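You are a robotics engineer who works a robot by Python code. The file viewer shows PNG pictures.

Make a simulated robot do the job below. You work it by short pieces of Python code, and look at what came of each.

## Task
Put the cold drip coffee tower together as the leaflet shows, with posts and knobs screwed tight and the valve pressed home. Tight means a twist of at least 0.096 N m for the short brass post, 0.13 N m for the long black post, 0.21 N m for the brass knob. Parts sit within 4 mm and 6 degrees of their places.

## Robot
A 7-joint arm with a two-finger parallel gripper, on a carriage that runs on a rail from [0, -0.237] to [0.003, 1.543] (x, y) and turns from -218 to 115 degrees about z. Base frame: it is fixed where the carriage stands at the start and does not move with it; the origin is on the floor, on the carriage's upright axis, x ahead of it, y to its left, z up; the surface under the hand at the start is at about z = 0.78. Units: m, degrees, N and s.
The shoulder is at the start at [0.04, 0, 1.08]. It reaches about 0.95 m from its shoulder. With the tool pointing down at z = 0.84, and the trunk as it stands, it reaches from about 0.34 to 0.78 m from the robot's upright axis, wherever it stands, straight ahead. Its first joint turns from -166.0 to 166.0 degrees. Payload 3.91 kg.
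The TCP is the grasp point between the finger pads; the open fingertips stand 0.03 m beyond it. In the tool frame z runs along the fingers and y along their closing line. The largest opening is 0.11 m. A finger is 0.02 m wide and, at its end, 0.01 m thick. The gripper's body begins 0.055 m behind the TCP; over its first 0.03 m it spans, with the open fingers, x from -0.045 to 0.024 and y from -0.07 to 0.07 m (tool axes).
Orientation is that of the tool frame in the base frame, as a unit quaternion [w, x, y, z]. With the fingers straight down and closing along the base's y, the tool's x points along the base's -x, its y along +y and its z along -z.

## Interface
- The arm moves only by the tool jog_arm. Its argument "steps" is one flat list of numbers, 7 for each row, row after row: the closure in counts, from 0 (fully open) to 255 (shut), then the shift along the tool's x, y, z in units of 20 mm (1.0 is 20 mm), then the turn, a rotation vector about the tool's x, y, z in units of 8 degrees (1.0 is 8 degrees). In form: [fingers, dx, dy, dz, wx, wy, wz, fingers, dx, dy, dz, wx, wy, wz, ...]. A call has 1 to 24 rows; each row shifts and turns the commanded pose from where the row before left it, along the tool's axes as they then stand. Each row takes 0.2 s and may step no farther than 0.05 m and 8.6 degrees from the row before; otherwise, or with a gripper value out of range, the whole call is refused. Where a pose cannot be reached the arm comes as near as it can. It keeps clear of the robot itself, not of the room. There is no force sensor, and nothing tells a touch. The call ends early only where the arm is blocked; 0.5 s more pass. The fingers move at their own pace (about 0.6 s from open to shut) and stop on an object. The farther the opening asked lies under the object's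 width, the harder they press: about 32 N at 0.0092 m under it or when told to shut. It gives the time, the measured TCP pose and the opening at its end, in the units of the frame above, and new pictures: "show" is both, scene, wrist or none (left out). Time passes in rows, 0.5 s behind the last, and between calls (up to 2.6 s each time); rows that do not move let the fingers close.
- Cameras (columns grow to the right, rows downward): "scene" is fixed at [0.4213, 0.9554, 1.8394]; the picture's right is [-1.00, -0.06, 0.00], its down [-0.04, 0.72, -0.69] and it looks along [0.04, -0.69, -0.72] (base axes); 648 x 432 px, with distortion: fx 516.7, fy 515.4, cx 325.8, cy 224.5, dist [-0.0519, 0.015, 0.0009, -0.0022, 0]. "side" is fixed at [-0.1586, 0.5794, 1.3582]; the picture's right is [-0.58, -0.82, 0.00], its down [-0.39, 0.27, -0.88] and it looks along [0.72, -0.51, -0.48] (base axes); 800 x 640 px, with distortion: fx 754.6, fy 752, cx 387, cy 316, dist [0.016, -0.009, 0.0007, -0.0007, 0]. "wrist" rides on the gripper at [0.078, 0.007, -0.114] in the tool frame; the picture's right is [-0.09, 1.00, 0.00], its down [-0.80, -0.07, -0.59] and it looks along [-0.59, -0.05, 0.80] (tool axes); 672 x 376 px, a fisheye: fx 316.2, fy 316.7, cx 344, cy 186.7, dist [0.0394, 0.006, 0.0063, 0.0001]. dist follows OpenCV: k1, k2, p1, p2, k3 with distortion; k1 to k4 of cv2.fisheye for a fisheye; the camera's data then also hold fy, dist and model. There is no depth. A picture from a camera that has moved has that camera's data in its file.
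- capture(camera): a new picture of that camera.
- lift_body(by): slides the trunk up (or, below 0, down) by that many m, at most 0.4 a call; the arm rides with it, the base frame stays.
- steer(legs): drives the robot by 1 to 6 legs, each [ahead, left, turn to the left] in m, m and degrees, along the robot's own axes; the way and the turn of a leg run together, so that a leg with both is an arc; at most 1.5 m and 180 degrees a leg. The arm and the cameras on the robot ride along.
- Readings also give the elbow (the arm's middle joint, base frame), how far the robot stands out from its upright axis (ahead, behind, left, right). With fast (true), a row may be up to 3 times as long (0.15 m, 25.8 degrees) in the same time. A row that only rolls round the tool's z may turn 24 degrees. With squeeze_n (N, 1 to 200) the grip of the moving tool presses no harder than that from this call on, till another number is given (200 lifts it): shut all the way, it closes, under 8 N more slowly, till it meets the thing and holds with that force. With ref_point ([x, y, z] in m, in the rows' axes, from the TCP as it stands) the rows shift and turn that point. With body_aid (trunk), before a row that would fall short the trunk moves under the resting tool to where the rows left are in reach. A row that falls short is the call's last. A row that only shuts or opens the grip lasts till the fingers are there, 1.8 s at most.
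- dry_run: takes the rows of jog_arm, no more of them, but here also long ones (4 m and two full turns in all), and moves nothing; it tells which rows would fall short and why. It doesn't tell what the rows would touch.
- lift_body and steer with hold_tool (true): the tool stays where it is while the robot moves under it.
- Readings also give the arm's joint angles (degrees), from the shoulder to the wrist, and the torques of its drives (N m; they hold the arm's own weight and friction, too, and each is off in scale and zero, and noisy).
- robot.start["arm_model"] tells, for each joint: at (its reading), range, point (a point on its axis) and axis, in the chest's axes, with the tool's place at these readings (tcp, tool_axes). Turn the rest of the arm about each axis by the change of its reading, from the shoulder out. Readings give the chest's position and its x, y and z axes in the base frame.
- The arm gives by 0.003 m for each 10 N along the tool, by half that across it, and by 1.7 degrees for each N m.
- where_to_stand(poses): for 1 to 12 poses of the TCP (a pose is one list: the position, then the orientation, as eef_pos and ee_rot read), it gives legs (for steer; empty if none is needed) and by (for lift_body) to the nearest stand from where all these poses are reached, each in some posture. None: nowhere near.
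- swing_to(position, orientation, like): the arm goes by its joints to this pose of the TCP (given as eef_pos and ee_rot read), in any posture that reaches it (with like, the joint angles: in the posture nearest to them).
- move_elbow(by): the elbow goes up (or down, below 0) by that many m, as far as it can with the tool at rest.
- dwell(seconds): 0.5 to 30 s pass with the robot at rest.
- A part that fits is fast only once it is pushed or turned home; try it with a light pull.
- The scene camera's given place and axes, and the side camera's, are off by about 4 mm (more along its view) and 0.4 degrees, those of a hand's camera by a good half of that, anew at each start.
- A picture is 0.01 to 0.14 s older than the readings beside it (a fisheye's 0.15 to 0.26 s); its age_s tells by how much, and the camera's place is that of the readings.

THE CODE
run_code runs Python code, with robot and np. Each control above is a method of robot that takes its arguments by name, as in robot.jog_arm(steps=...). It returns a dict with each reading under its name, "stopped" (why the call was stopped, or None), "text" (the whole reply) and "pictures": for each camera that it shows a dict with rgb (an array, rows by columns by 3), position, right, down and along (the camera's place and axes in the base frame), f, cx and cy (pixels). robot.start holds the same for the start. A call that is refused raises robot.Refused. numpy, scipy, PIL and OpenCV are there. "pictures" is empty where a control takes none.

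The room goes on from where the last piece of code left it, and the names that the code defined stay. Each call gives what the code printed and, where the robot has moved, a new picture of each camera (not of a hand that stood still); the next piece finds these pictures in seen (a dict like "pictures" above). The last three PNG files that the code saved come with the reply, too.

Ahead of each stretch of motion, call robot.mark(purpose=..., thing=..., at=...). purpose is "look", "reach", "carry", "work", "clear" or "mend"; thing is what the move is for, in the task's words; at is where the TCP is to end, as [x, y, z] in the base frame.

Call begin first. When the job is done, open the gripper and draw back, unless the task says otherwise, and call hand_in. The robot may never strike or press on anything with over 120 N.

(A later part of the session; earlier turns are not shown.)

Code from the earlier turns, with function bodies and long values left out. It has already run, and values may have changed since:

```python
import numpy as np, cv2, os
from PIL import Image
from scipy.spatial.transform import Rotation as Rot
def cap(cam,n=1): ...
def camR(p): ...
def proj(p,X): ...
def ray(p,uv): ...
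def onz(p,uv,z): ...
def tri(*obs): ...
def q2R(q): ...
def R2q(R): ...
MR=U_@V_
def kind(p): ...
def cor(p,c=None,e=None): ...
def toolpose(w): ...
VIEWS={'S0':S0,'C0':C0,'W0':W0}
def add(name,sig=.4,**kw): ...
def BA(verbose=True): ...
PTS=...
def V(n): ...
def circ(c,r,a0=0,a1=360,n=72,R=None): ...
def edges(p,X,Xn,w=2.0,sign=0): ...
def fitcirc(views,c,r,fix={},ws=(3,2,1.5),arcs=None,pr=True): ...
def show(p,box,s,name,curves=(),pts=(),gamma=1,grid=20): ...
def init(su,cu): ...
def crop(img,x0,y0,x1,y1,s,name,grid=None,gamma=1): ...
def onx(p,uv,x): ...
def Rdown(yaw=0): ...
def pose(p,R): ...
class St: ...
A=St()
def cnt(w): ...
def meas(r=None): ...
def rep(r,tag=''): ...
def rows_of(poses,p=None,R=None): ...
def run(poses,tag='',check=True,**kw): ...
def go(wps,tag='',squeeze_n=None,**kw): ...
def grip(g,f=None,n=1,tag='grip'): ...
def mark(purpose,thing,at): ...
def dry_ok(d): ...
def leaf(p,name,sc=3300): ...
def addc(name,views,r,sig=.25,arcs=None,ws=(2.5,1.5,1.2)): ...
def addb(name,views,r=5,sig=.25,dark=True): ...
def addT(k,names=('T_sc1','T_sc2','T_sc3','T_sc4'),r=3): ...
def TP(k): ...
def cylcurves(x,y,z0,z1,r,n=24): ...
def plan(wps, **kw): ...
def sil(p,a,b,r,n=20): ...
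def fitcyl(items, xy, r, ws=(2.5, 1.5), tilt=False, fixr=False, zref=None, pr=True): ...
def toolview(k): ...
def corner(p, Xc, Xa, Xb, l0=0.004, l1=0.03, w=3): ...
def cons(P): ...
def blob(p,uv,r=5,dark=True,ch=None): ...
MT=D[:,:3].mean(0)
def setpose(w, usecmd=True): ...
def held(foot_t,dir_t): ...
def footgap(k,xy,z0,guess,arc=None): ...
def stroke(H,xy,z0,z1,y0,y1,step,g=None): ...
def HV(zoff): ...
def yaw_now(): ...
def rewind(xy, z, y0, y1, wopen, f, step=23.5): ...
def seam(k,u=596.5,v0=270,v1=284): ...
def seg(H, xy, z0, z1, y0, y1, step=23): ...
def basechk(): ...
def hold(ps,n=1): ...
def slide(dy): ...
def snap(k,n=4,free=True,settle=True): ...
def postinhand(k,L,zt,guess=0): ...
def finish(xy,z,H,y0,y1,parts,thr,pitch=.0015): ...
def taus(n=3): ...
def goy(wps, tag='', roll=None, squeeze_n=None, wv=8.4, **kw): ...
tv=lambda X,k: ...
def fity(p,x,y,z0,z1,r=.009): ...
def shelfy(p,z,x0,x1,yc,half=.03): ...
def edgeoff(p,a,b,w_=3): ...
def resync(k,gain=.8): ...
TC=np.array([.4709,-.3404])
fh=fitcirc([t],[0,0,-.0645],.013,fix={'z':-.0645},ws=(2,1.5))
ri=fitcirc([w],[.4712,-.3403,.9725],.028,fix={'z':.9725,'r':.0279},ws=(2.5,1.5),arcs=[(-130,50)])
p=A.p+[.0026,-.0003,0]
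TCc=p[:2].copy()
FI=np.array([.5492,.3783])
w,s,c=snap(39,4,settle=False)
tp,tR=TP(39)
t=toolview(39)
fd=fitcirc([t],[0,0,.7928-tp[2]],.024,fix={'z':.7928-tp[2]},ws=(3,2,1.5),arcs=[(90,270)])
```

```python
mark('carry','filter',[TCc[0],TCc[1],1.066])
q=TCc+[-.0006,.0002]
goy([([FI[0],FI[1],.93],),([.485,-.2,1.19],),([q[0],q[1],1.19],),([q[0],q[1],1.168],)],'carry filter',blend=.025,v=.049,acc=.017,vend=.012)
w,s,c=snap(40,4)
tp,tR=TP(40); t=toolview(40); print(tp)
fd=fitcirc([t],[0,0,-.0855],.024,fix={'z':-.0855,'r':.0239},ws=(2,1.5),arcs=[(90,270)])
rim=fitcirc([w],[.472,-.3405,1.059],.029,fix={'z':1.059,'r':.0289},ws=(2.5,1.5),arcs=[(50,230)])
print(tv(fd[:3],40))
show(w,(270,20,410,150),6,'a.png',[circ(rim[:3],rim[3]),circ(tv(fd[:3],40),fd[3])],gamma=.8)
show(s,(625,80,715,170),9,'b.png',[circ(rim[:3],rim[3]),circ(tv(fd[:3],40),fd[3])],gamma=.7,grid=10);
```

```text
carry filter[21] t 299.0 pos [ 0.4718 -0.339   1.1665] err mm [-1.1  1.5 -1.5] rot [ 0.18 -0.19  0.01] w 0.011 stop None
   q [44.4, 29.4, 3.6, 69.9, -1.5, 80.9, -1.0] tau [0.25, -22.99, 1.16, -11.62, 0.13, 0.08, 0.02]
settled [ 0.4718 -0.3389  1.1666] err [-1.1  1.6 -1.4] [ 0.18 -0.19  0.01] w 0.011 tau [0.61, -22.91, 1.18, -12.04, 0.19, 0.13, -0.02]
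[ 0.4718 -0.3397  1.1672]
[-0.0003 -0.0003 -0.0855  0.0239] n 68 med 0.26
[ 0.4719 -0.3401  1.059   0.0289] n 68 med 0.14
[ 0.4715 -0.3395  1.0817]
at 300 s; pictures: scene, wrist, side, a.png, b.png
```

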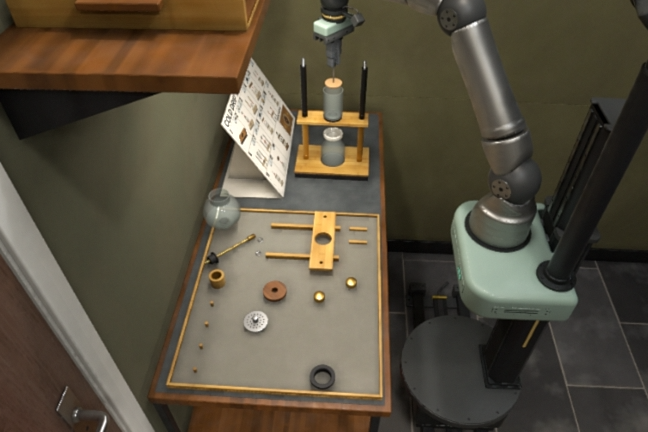

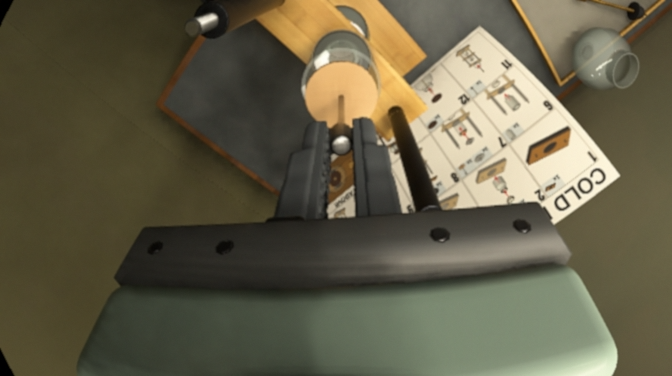

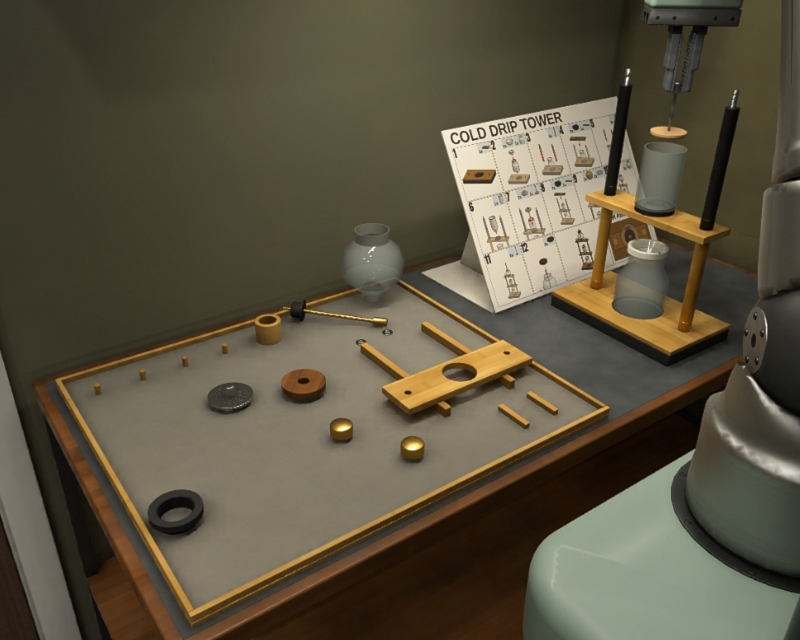

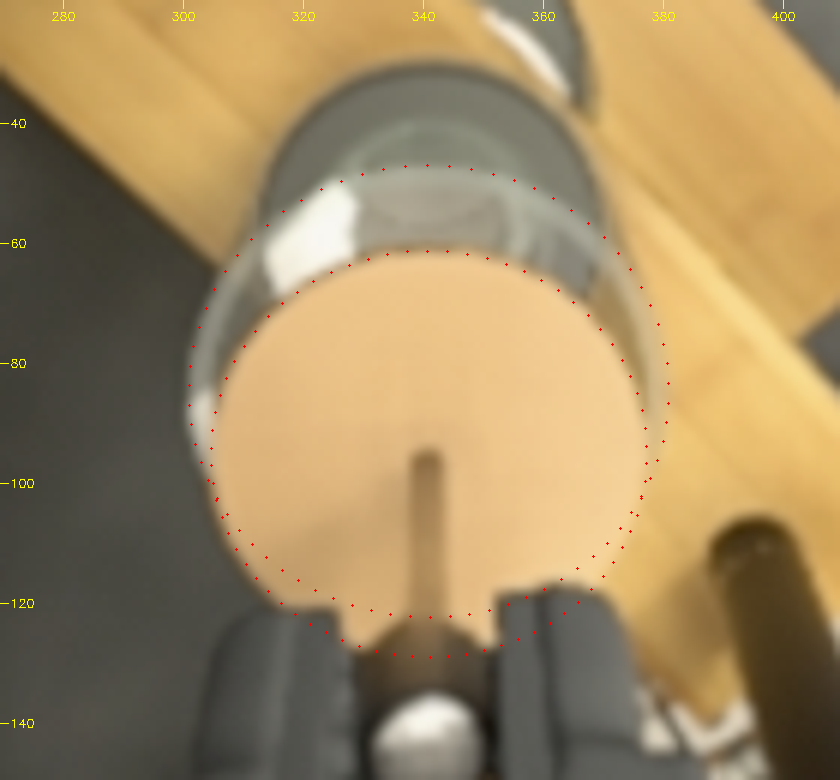

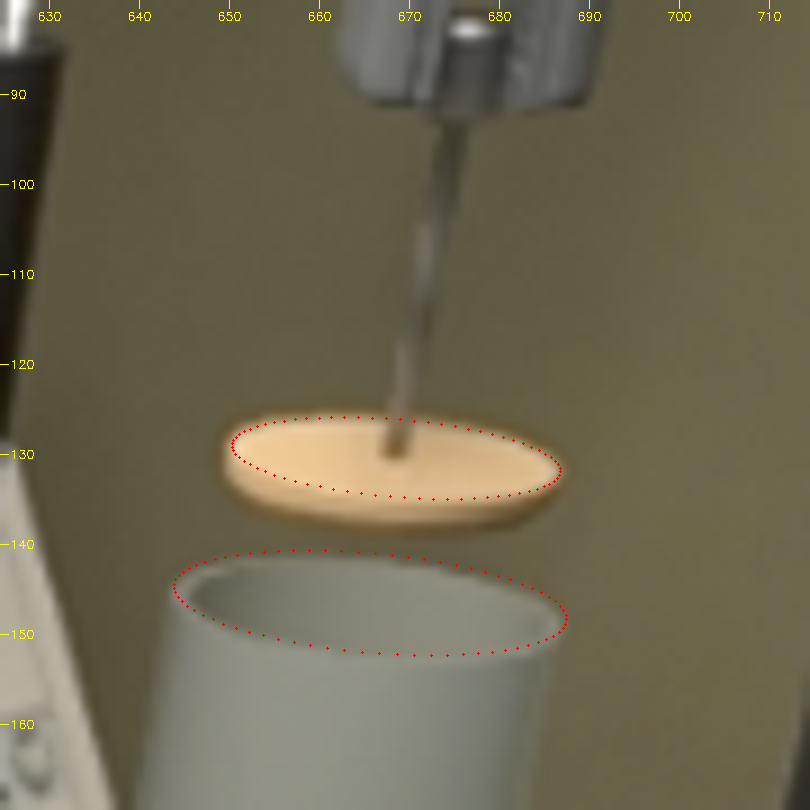

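```python
p=A.p+[.0003,-.0005,0]
goy([([p[0],p[1],1.15],),([p[0],p[1],1.0658],)],'lower filter',v=.018,acc=.008,blend=.005,vend=.004)
s=cor(cap('side',4)); show(s,(620,120,710,230),8,'b.png',[circ([.472,-.3404,.979],.024)],gamma=.9,grid=10);
```

```text
lower filter[9] t 301.5 pos [ 0.4718 -0.3397  1.0675] err mm [-1.4  1.3  1.7] rot [ 0.18 -0.19  0.01] w 0.011 stop None
   q [44.1, 32.5, 3.0, 80.9, -1.4, 66.7, -1.0] tau [0.5, -19.36, 0.89, -9.57, 0.18, 0.05, -0.04]
at 302 s; pictures: scene, wrist, side, b.png
```

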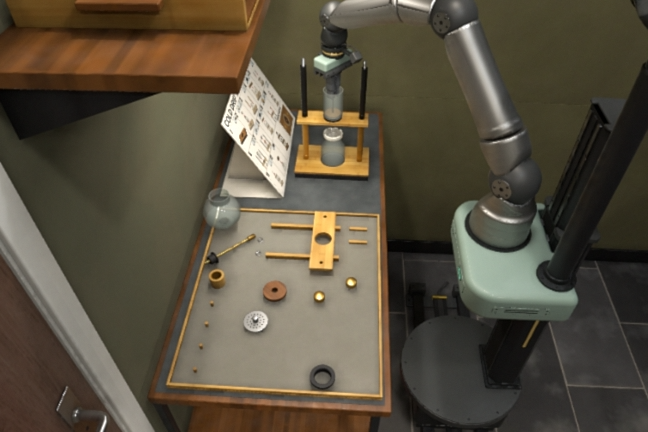

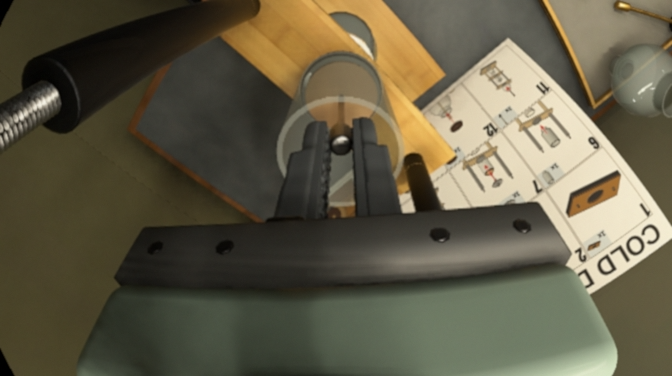

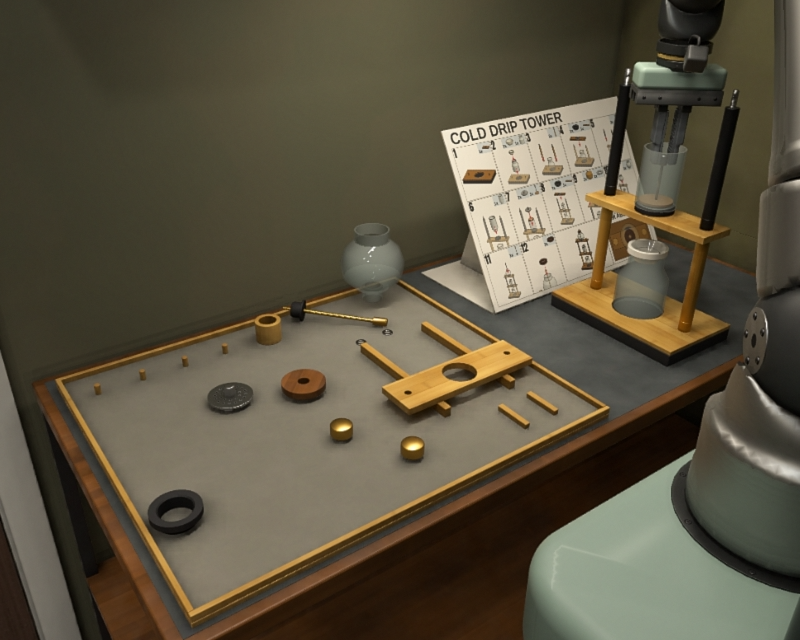

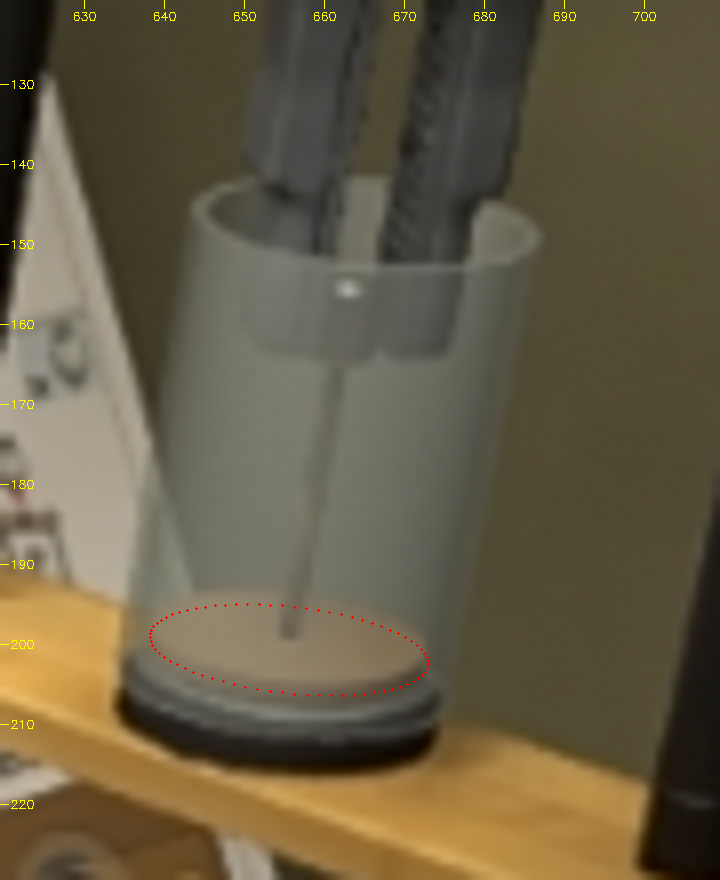

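```python
mark('clear','filter',[p[0],p[1],1.12])
pp=A.p+[0,0,.0015]
run([(pp,A.R,255),(pp,A.R,cnt(.0185))],'open')
TCc=p[:2].copy()
DI=np.array([.6264,.2753])
mark('reach','perforated plate',[DI[0],DI[1],.827])
goy([([p[0],p[1],1.125],),([.485,-.22,1.125],),([DI[0]-.01,DI[1]-.03,.92],-40,cnt(.035)),([DI[0],DI[1],.88],),([DI[0],DI[1],.828],)],'to plate',blend=.02,v=.049,acc=.015,vend=.01)
grip(255,14)
w,s,c=snap(41,4,settle=False)
tp,tR=TP(41); t=toolview(41); print(tp)
fd=fitcirc([t],[0,0,.7946-tp[2]],.029,fix={'z':.7946-tp[2]},ws=(3,2,1.5),arcs=[(100,260)])
show(t,(260,60,420,200),5,'a.png',[circ(fd[:3],fd[3]),circ([0,0,.809-tp[2]],.006,n=24)],gamma=.8);
```

```text
open[2] t 302.2 pos [ 0.4721 -0.3409  1.0663] err mm [-1.1  0.1 -1. ] rot [ 0.18 -0.19  0.01] w 0.018 stop None
   q [44.1, 32.5, 2.9, 81.0, -1.4, 66.5, -1.0] tau [0.65, -23.61, 1.11, -11.04, 0.21, 0.11, -0.02]
to plate[21] t 306.7 pos [0.6242 0.2759 0.8278] err mm [-2.2  0.6 -0.2] rot [-0.08 -0.22  0.01] w 0.035 stop None
   q [-15.6, 57.5, 9.3, 76.5, -10.9, 46.6, 68.1] tau [0.48, -28.67, 1.94, -9.24, 0.19, 0.03, 0.03]
grip[1] t 308.6 pos [0.6242 0.2759 0.8279] err mm [-2.2  0.6 -0.1] rot [ 0.03 -0.25  0.01] w 0.0133 stop None
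   q [-15.6, 57.5, 9.3, 76.5, -10.9, 46.6, 68.1] tau [0.56, -27.95, 2.03, -9.4, 0.18, 0.11, -0.03]
[0.6251 0.2758 0.8274]
[ 0.     -0.0004 -0.0328  0.0292] n 71 med 0.22
at 309 s; pictures: scene, wrist, side, a.png
```

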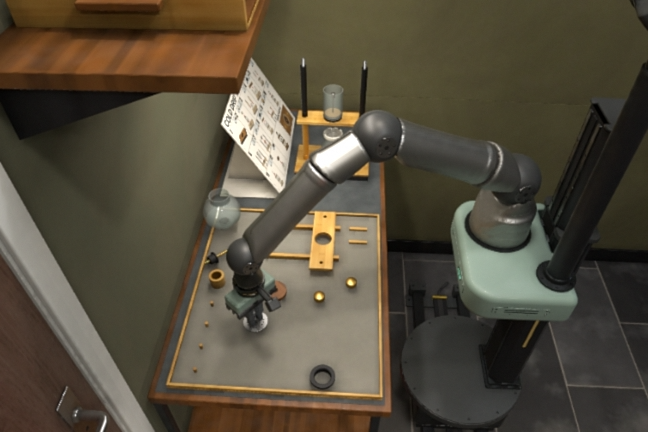

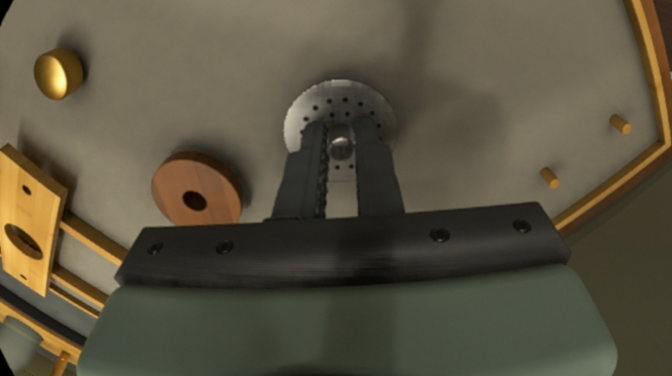

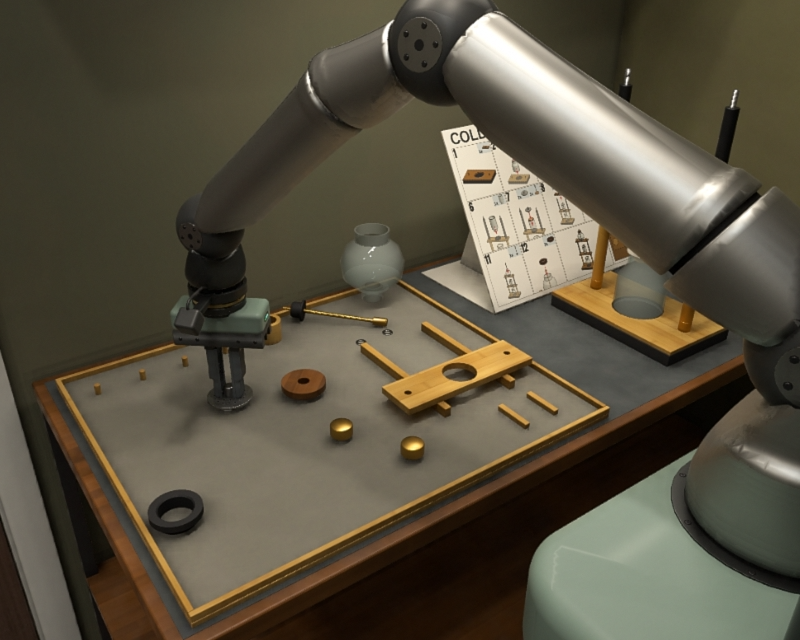

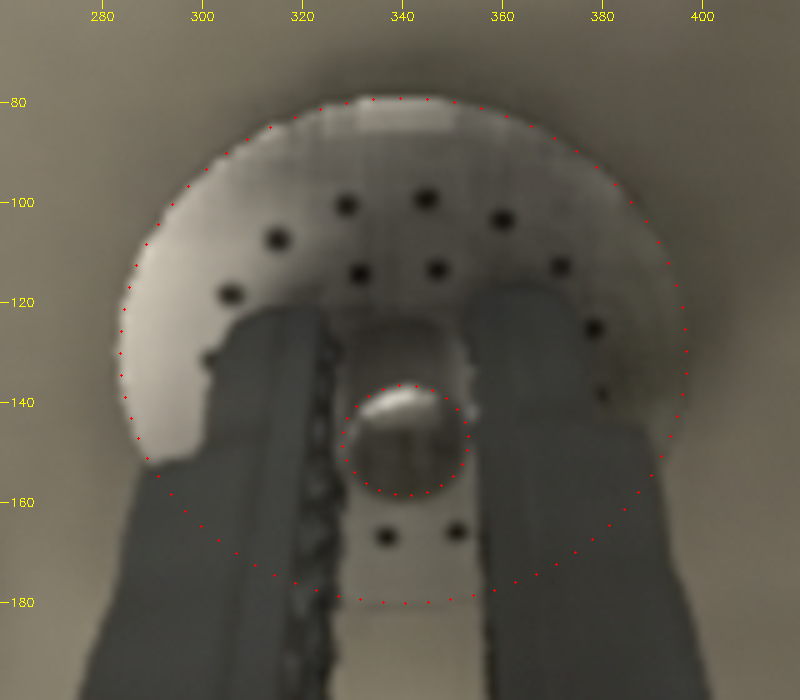

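```python
mark('carry','perforated plate',[TCc[0],TCc[1],1.093])
goy([([DI[0],DI[1],.88],),([.49,-.2,1.145],),([TCc[0],TCc[1],1.145],),([TCc[0],TCc[1],1.122],)],'carry plate',blend=.025,v=.049,acc=.017,vend=.012)
w,s,c=snap(42,4)
tp,tR=TP(42); t=toolview(42); print(tp)
rim=fitcirc([w],[.472,-.3405,1.0582],.029,fix={'z':1.0582,'r':.0289},ws=(2.5,1.5),arcs=[(85,195)])
print(tv(fd[:3],42))
show(w,(270,40,410,170),6,'a.png',[circ(rim[:3],rim[3]),circ(tv(fd[:3],42),fd[3])],gamma=.8)
show(s,(625,90,715,170),9,'b.png',[circ(rim[:3],rim[3]),circ(tv(fd[:3],42),fd[3])],gamma=.7,grid=10);
```

```text
carry plate[20] t 313.1 pos [ 0.4715 -0.341   1.1212] err mm [-1.7  0.  -0.8] rot [ 0.24 -0.33  0.01] w 0.0127 stop None
   q [43.9, 30.5, 2.6, 75.2, -0.9, 74.3, -1.4] tau [0.44, -22.98, 1.16, -11.97, 0.18, 0.18, 0.0]
settled [ 0.4714 -0.341   1.121 ] err [-1.8  0.  -1. ] [ 0.24 -0.33  0.12] w 0.0127 tau [0.49, -23.05, 1.1, -11.99, 0.19, 0.14, 0.0]
[ 0.4725 -0.341   1.1214]
[ 0.4714 -0.3398  1.0582  0.0289] n 72 med 0.1
[ 0.4724 -0.3412  1.0886]
at 314 s; pictures: scene, wrist, side, a.png, b.png
```

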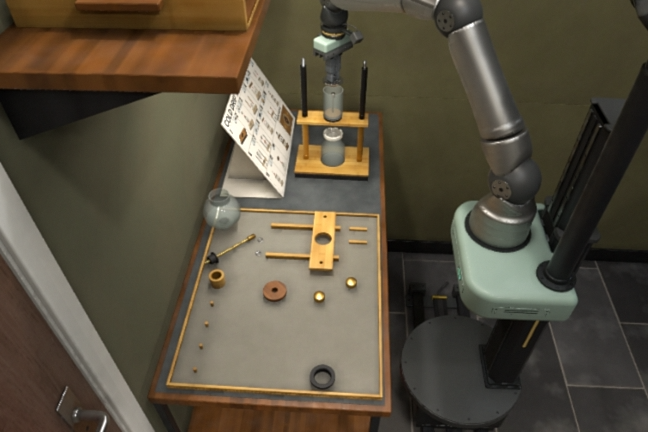

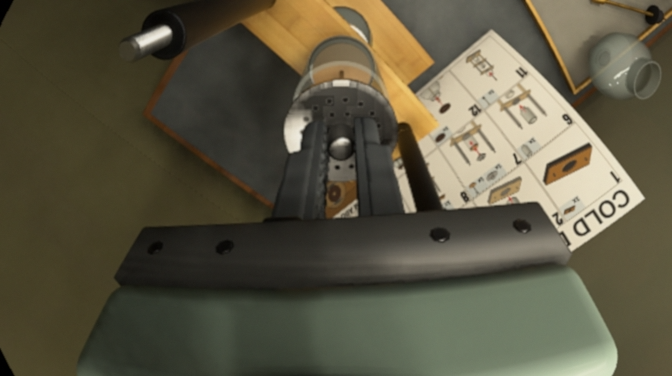

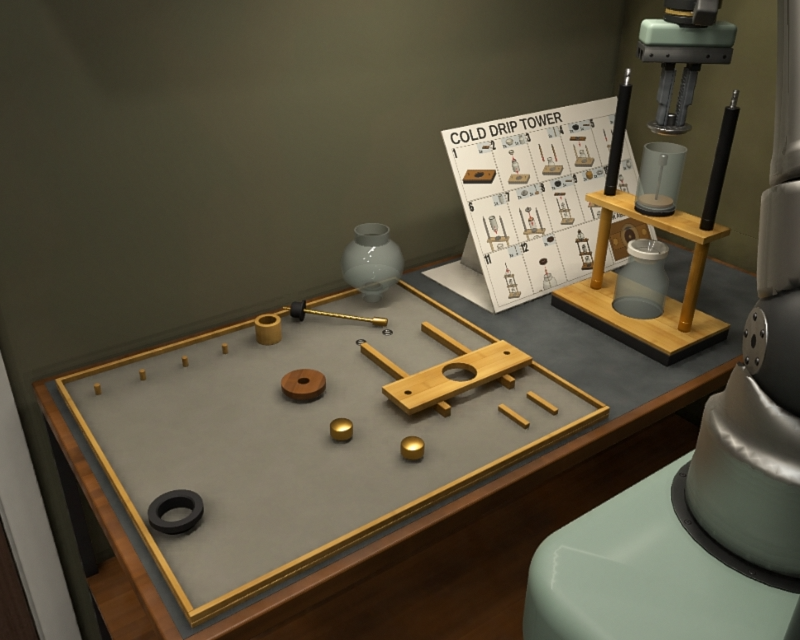

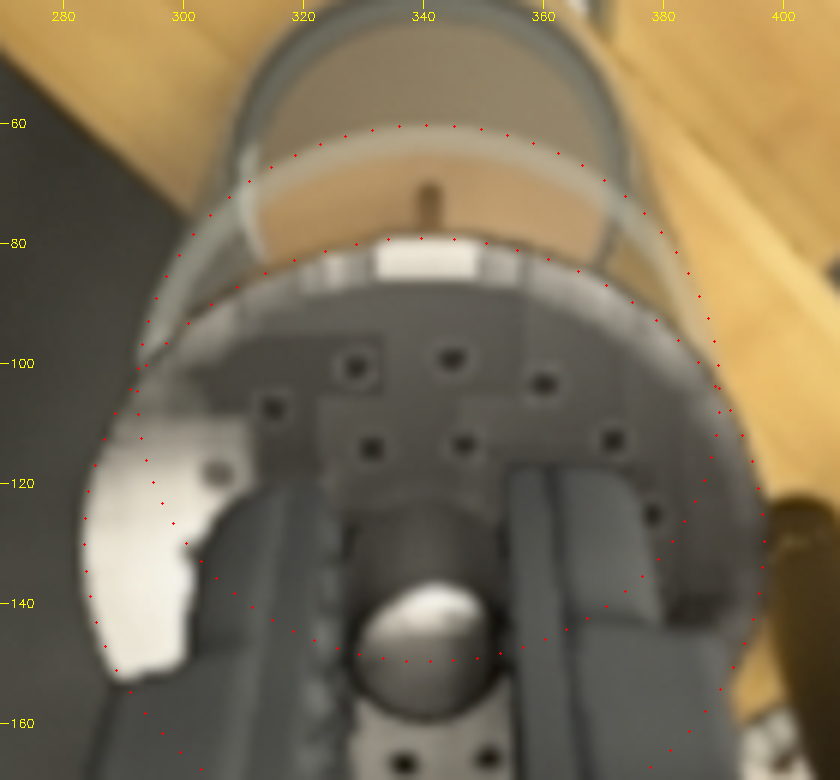

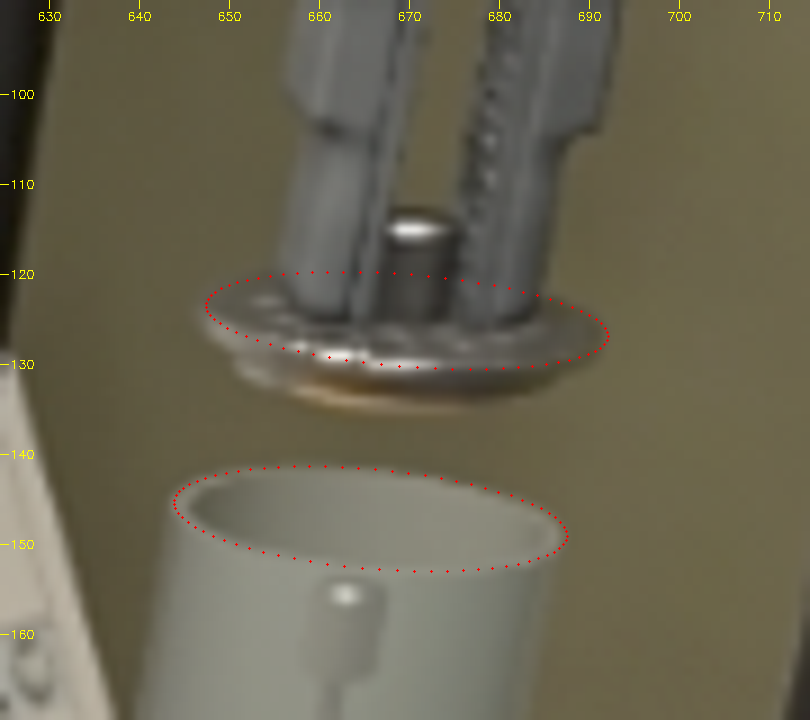

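```python
Image.fromarray(V('W42')['rgb']).resize((1344,752),Image.BICUBIC).save('/tmp/a.png')
Image.fromarray(V('S42')['rgb']).resize((1200,960),Image.BICUBIC).save('/tmp/b.png')
Image.fromarray(V('C42')['rgb']).resize((1296,864),Image.BICUBIC).save('/tmp/c.png')
```

```text
at 314 s; pictures: a.png, b.png, c.png
```

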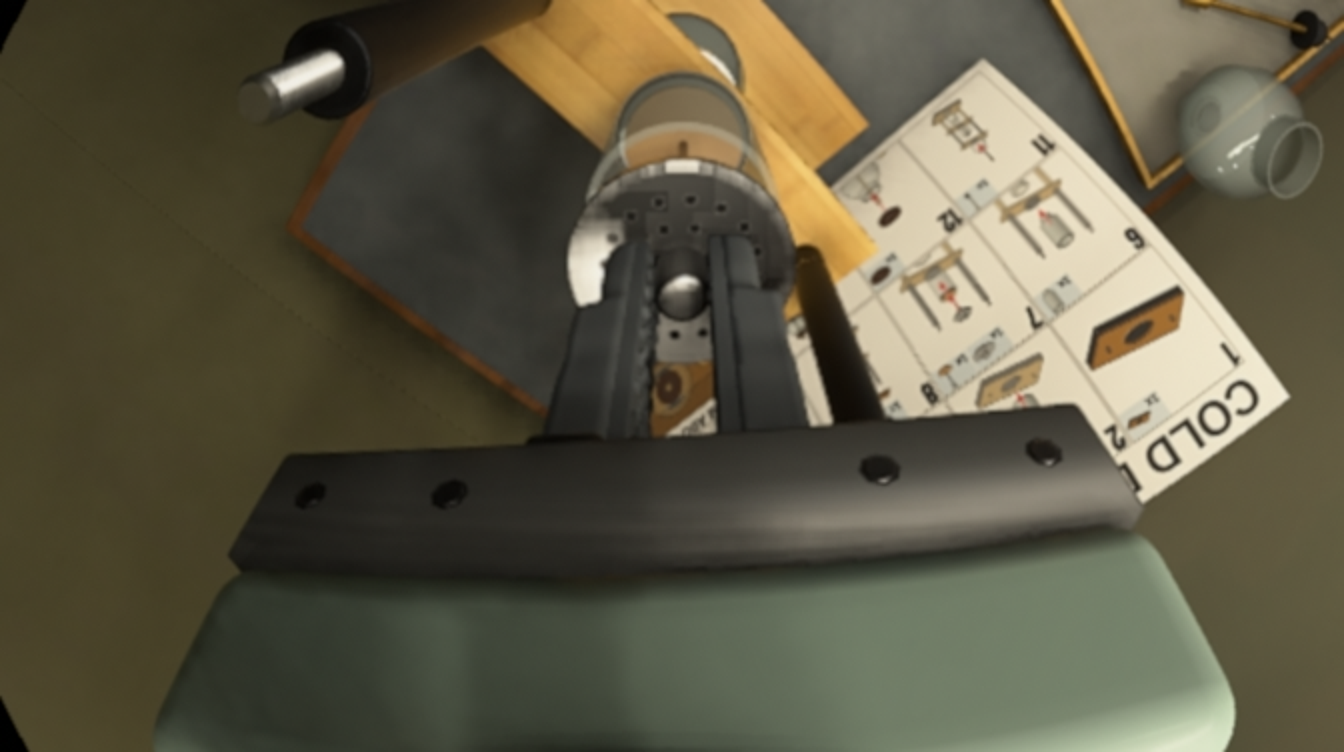

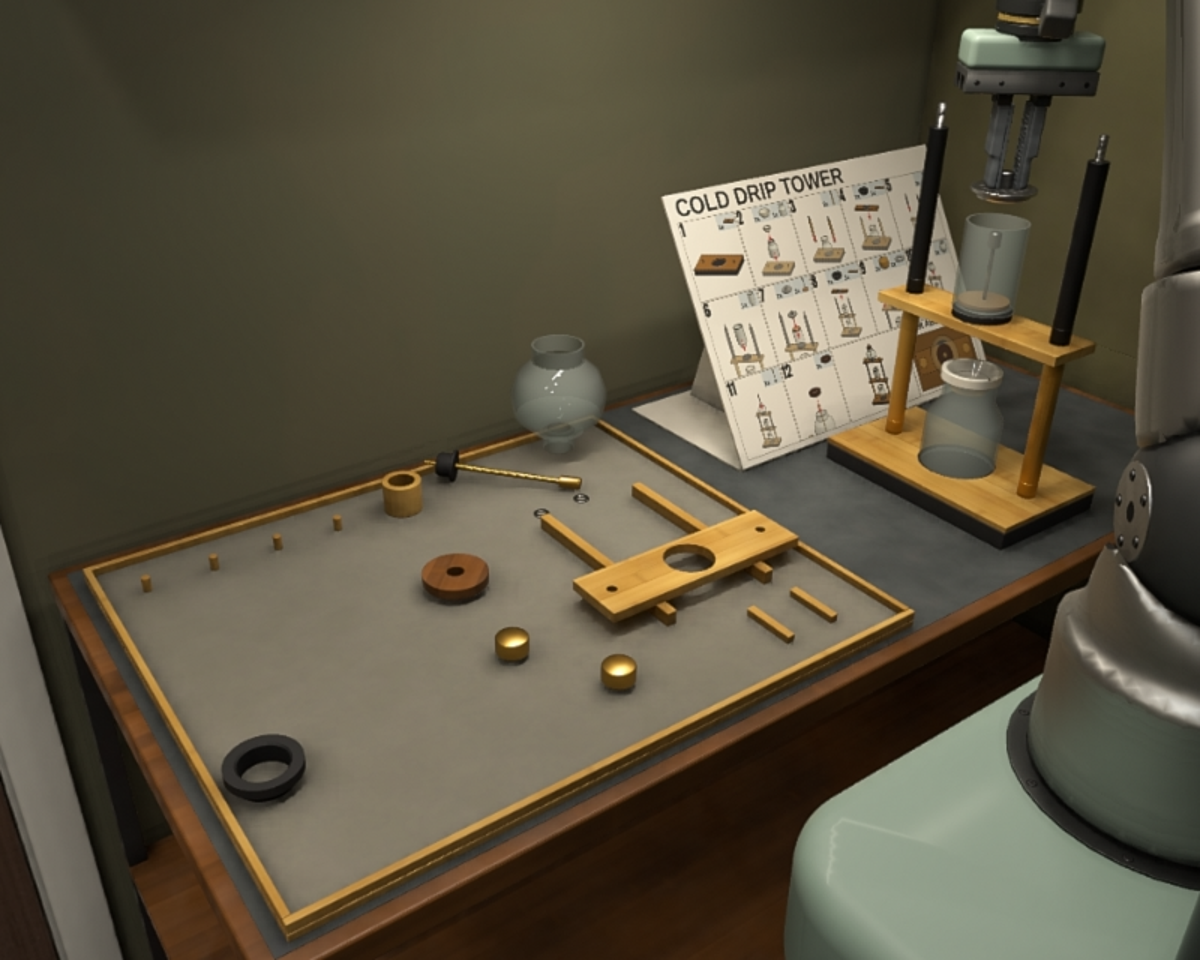

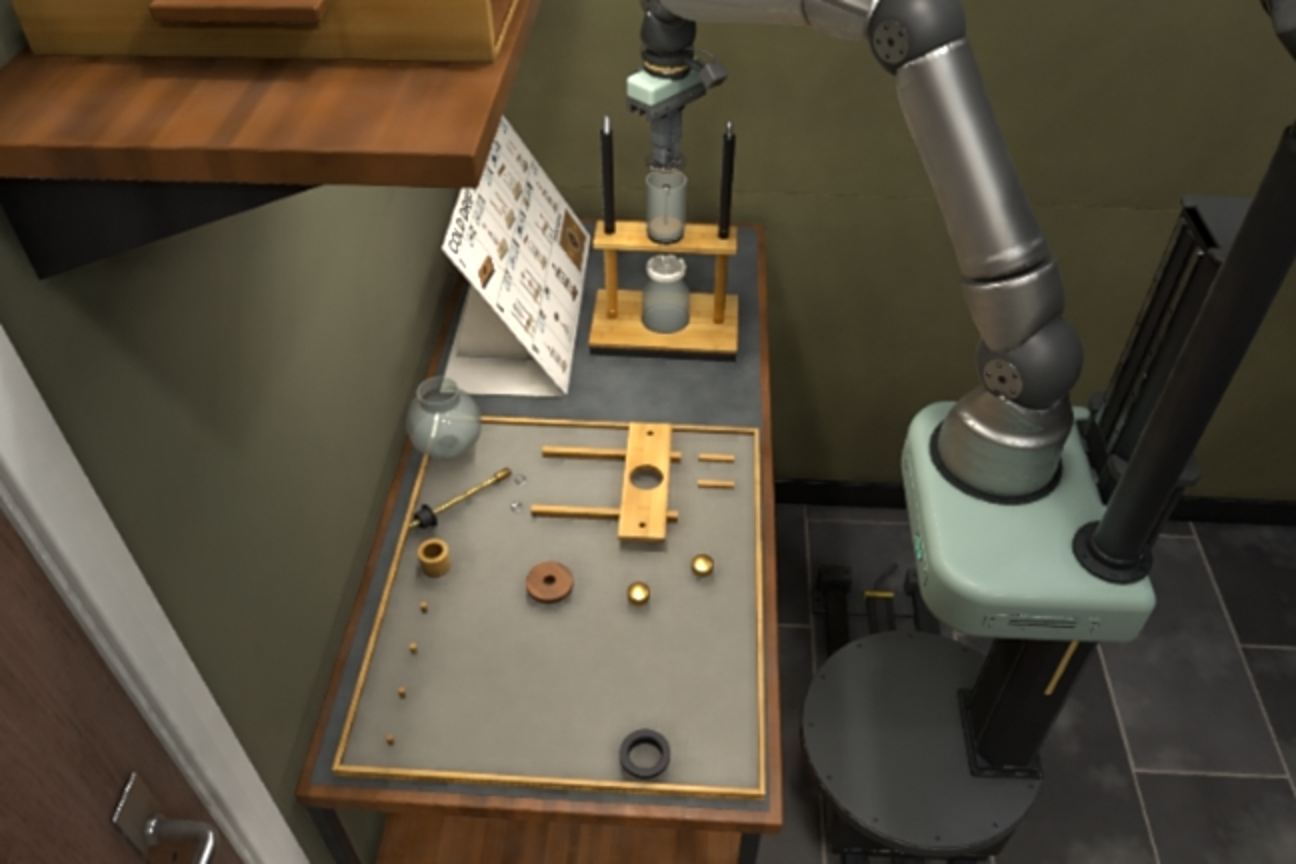

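```python
p=A.p+[-.0009,.0012,0]
goy([([p[0],p[1],1.108],-40,None),([p[0],p[1],1.0935],-40,None)],'plate down',v=.02,acc=.008,vend=.003,blend=.004)
w,s,c=snap(43)
show(s,(600,80,740,240),6,'/tmp/a.png',curves=[circ([.4714,-.3398,1.0582],.0245)])
show(w,(250,40,440,220),5,'/tmp/b.png')
```

```text
plate down[5] t 315.1 pos [ 0.4719 -0.3401  1.0928] err mm [-0.4 -0.3 -0.7] rot [ 0.24 -0.33  0.12] w 0.0127 stop None
   q [43.8, 31.1, 2.4, 78.8, -0.9, 70.0, -1.5] tau [0.85, -22.5, 1.12, -12.09, 0.26, 0.21, -0.05]
settled [ 0.4719 -0.3402  1.0928] err [-0.4 -0.4 -0.7] [ 0.24 -0.33  0.12] w 0.0127 tau [0.48, -23.02, 1.1, -11.82, 0.2, 0.15, -0.02]
at 316 s; pictures: scene, wrist, side, a.png, b.png
```

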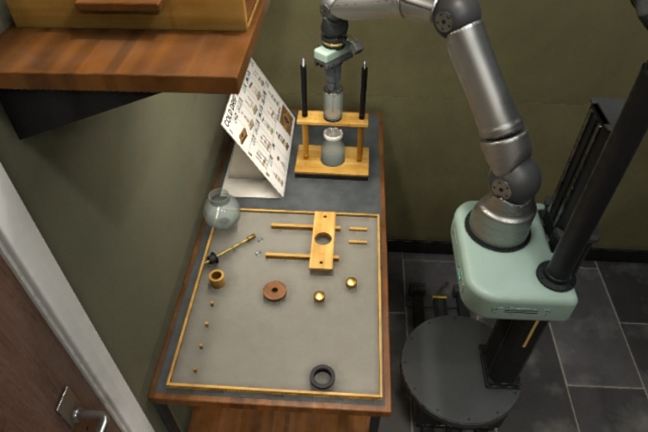

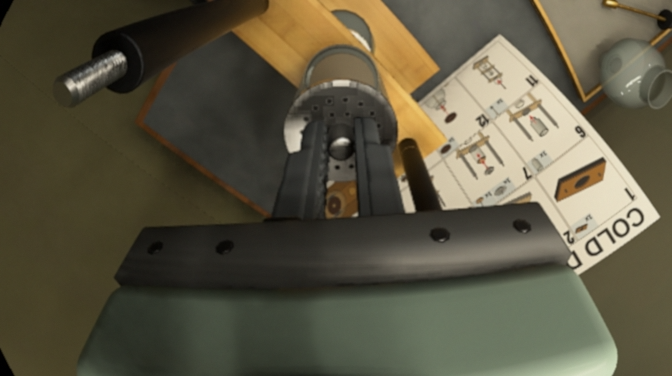

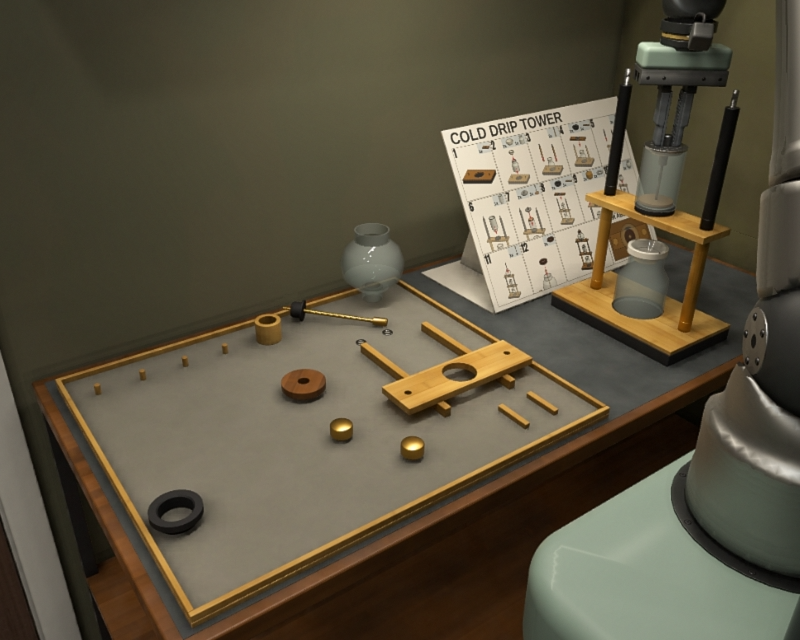

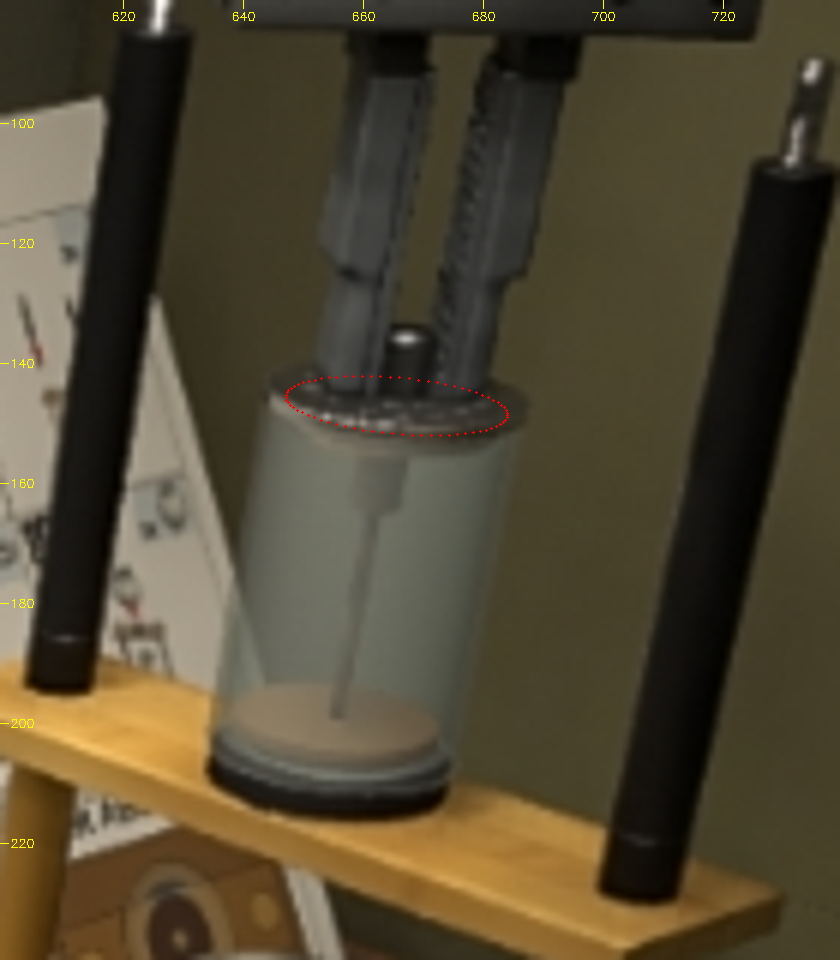

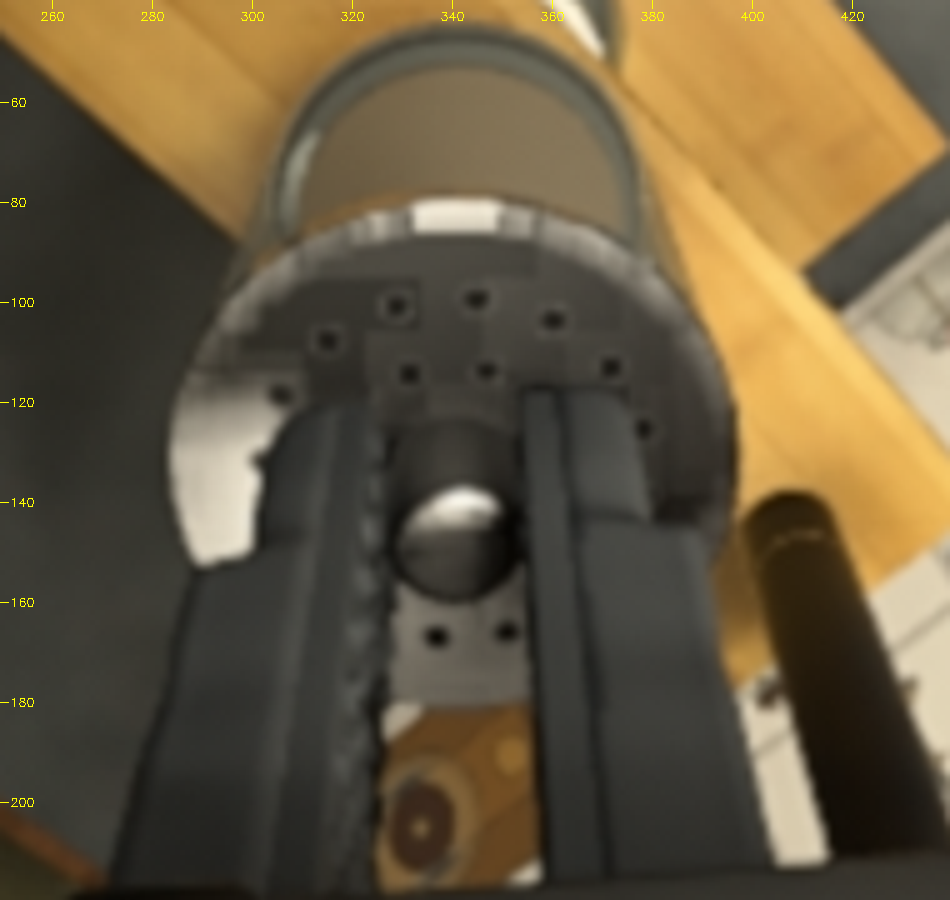

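```python
s=V('S43'); c=V('C43')
cs=[circ(PTS['hA1'],.0046),circ(PTS['hA2'],.0046),circ(PTS['holeA'],.0233)]
show(s,(340,300,570,440),5,'/tmp/a.png',curves=cs,pts=[PTS['cA%d'%i] for i in (1,2,3,4)])
show(c,(240,200,380,310),7,'/tmp/b.png',curves=cs,pts=[PTS['cA%d'%i] for i in (1,2,3,4)])
for uv in [(275,225),(338,228),(268,255),(336,257.5)]: print(uv,onz(c,uv,.801))
for l in A.log:
    if 'shelf' in l[0].lower(): print(l[0],np.round(l[1],4),l[3]['eef_pos'],l[3]['width'],l[3]['joint torques'])
```

```text
(275, 225) [ 0.6172 -0.0395  0.801 ]
(338, 228) [ 0.4403 -0.0378  0.801 ]
(268, 255) [0.622 0.072 0.801]
(336, 257.5) [0.4414 0.0706 0.801 ]
to shelf[22] [ 0.3958 -0.1985  0.8125] [0.3953, -0.1969, 0.8119] 0.0826 [0.22, -20.75, 1.3, -5.43, 0.15, 0.07, 0.01]
carry shelf[14] [ 0.4462 -0.3406  1.0125] [0.4463, -0.342, 1.0137] 0.0593 [0.06, -22.7, 1.45, -10.78, 0.19, 0.04, 0.03]
seat shelf[4] [ 0.4468 -0.3405  0.986 ] [0.4461, -0.3397, 0.9874] 0.0593 [0.81, -20.89, 1.15, -8.31, 0.16, 0.02, -0.07]
at 316 s; pictures: a.png, b.png
```

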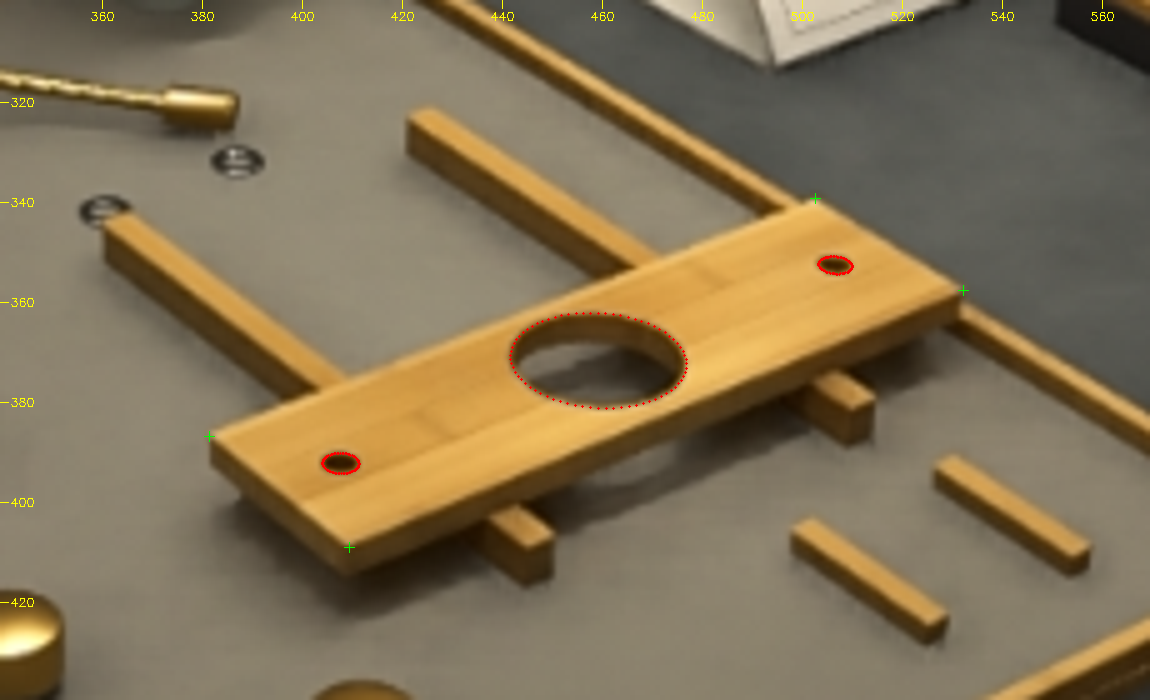

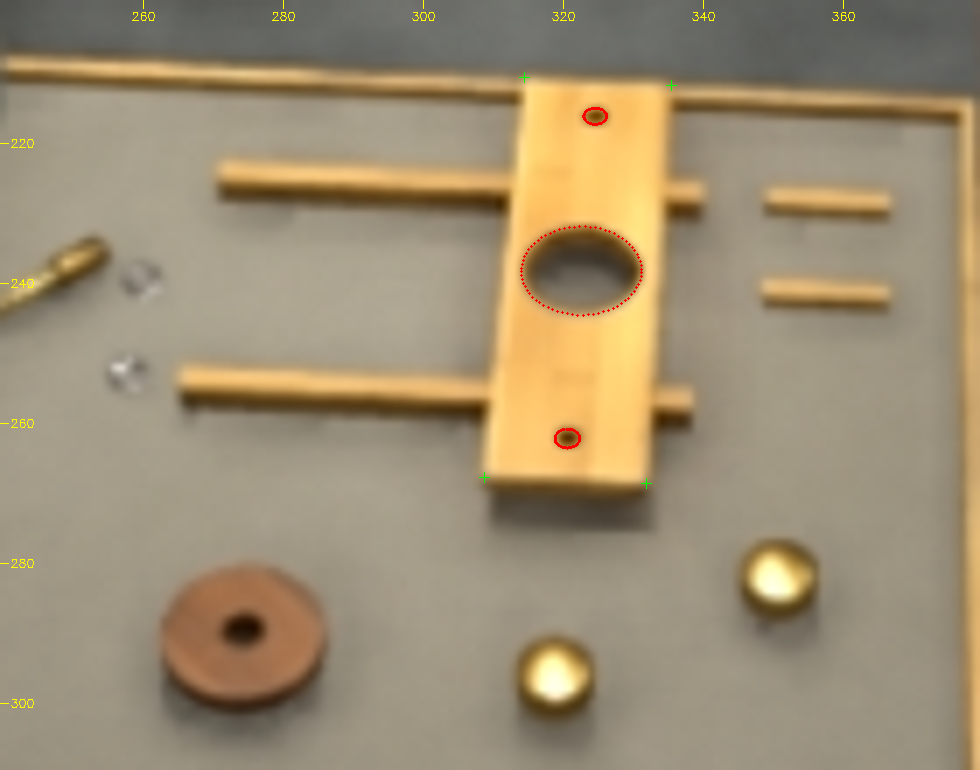

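```python
resync(43)
p=A.p.copy()
mark('clear','perforated plate',[p[0],p[1],1.135])
grip(cnt(.03),14)
goy([([p[0],p[1],1.135],-40,None),([.474,-.24,1.13],-48,None)],'leave plate',blend=.02,vend=.03)
mark('reach','top shelf',[.4804,.0364,.830])
goy([([.4804,.01,.93],-88,cnt(.082)),([.4804,.0364,.875],-90.2,None),([.4804,.0364,.830],-90.2,None)],'to shelf',blend=.03,acc=.03,vend=.01)
w,s,c=snap(44)
cs=[circ(PTS['hA1'],.0046),circ(PTS['hA2'],.0046),circ(PTS['holeA'],.0233)]
show(w,(180,0,520,260),3.5,'/tmp/a.png',curves=cs,pts=[PTS['cA%d'%i] for i in (1,2,3,4)])
show(s,(600,80,740,240),6,'/tmp/b.png')
print(np.round(fitcirc([toolview(44)],[-.06,0,-.02],.0046,fix={'z':-.02}),4))
```

```text
resync pos [-0.9 -0.1  0.4] [-0.4 -0.4 -0.7] rot [ 0.31 -0.26  0.09] [ 0.24 -0.33  0.12]
grip[1] t 316.1 pos [ 0.4719 -0.3402  1.0928] err mm [ 0.1 -0.2 -0.6] rot [ 0.02 -0.1  -0.07] w 0.0296 stop None
   q [43.8, 31.1, 2.4, 78.7, -0.9, 70.1, -1.5] tau [0.55, -22.74, 1.14, -11.55, 0.2, 0.14, -0.02]
leave plate[5] t 317.6 pos [ 0.4733 -0.24    1.1283] err mm [-0.7  0.  -1.7] rot [-0.1   0.05  0.2 ] w 0.0296 stop None
   q [37.0, 20.8, 4.5, 89.3, -1.8, 70.0, 15.7] tau [-0.1, -19.59, 1.16, -11.06, 0.14, 0.06, 0.0]
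to shelf[13] t 320.6 pos [0.4806 0.0366 0.8294] err mm [ 0.2  0.2 -0.6] rot [-0.16  0.   -0.12] w 0.0813 stop None
   q [2.2, 38.9, 0.7, 118.7, -1.7, 22.5, 90.3] tau [0.76, -21.16, 1.04, -5.82, 0.22, 0.04, -0.06]
settled [0.4806 0.0367 0.8297] err [ 0.2  0.3 -0.3] [-0.16 -0.16 -0.12] w 0.0813 tau [0.49, -21.05, 0.93, -5.77, 0.2, 0.13, -0.02]
[-0.0603 -0.0019 -0.02    0.0048] n 72 med 0.07
[-0.0603 -0.0019 -0.02    0.0048]
at 321 s; pictures: scene, wrist, side, a.png, b.png
```

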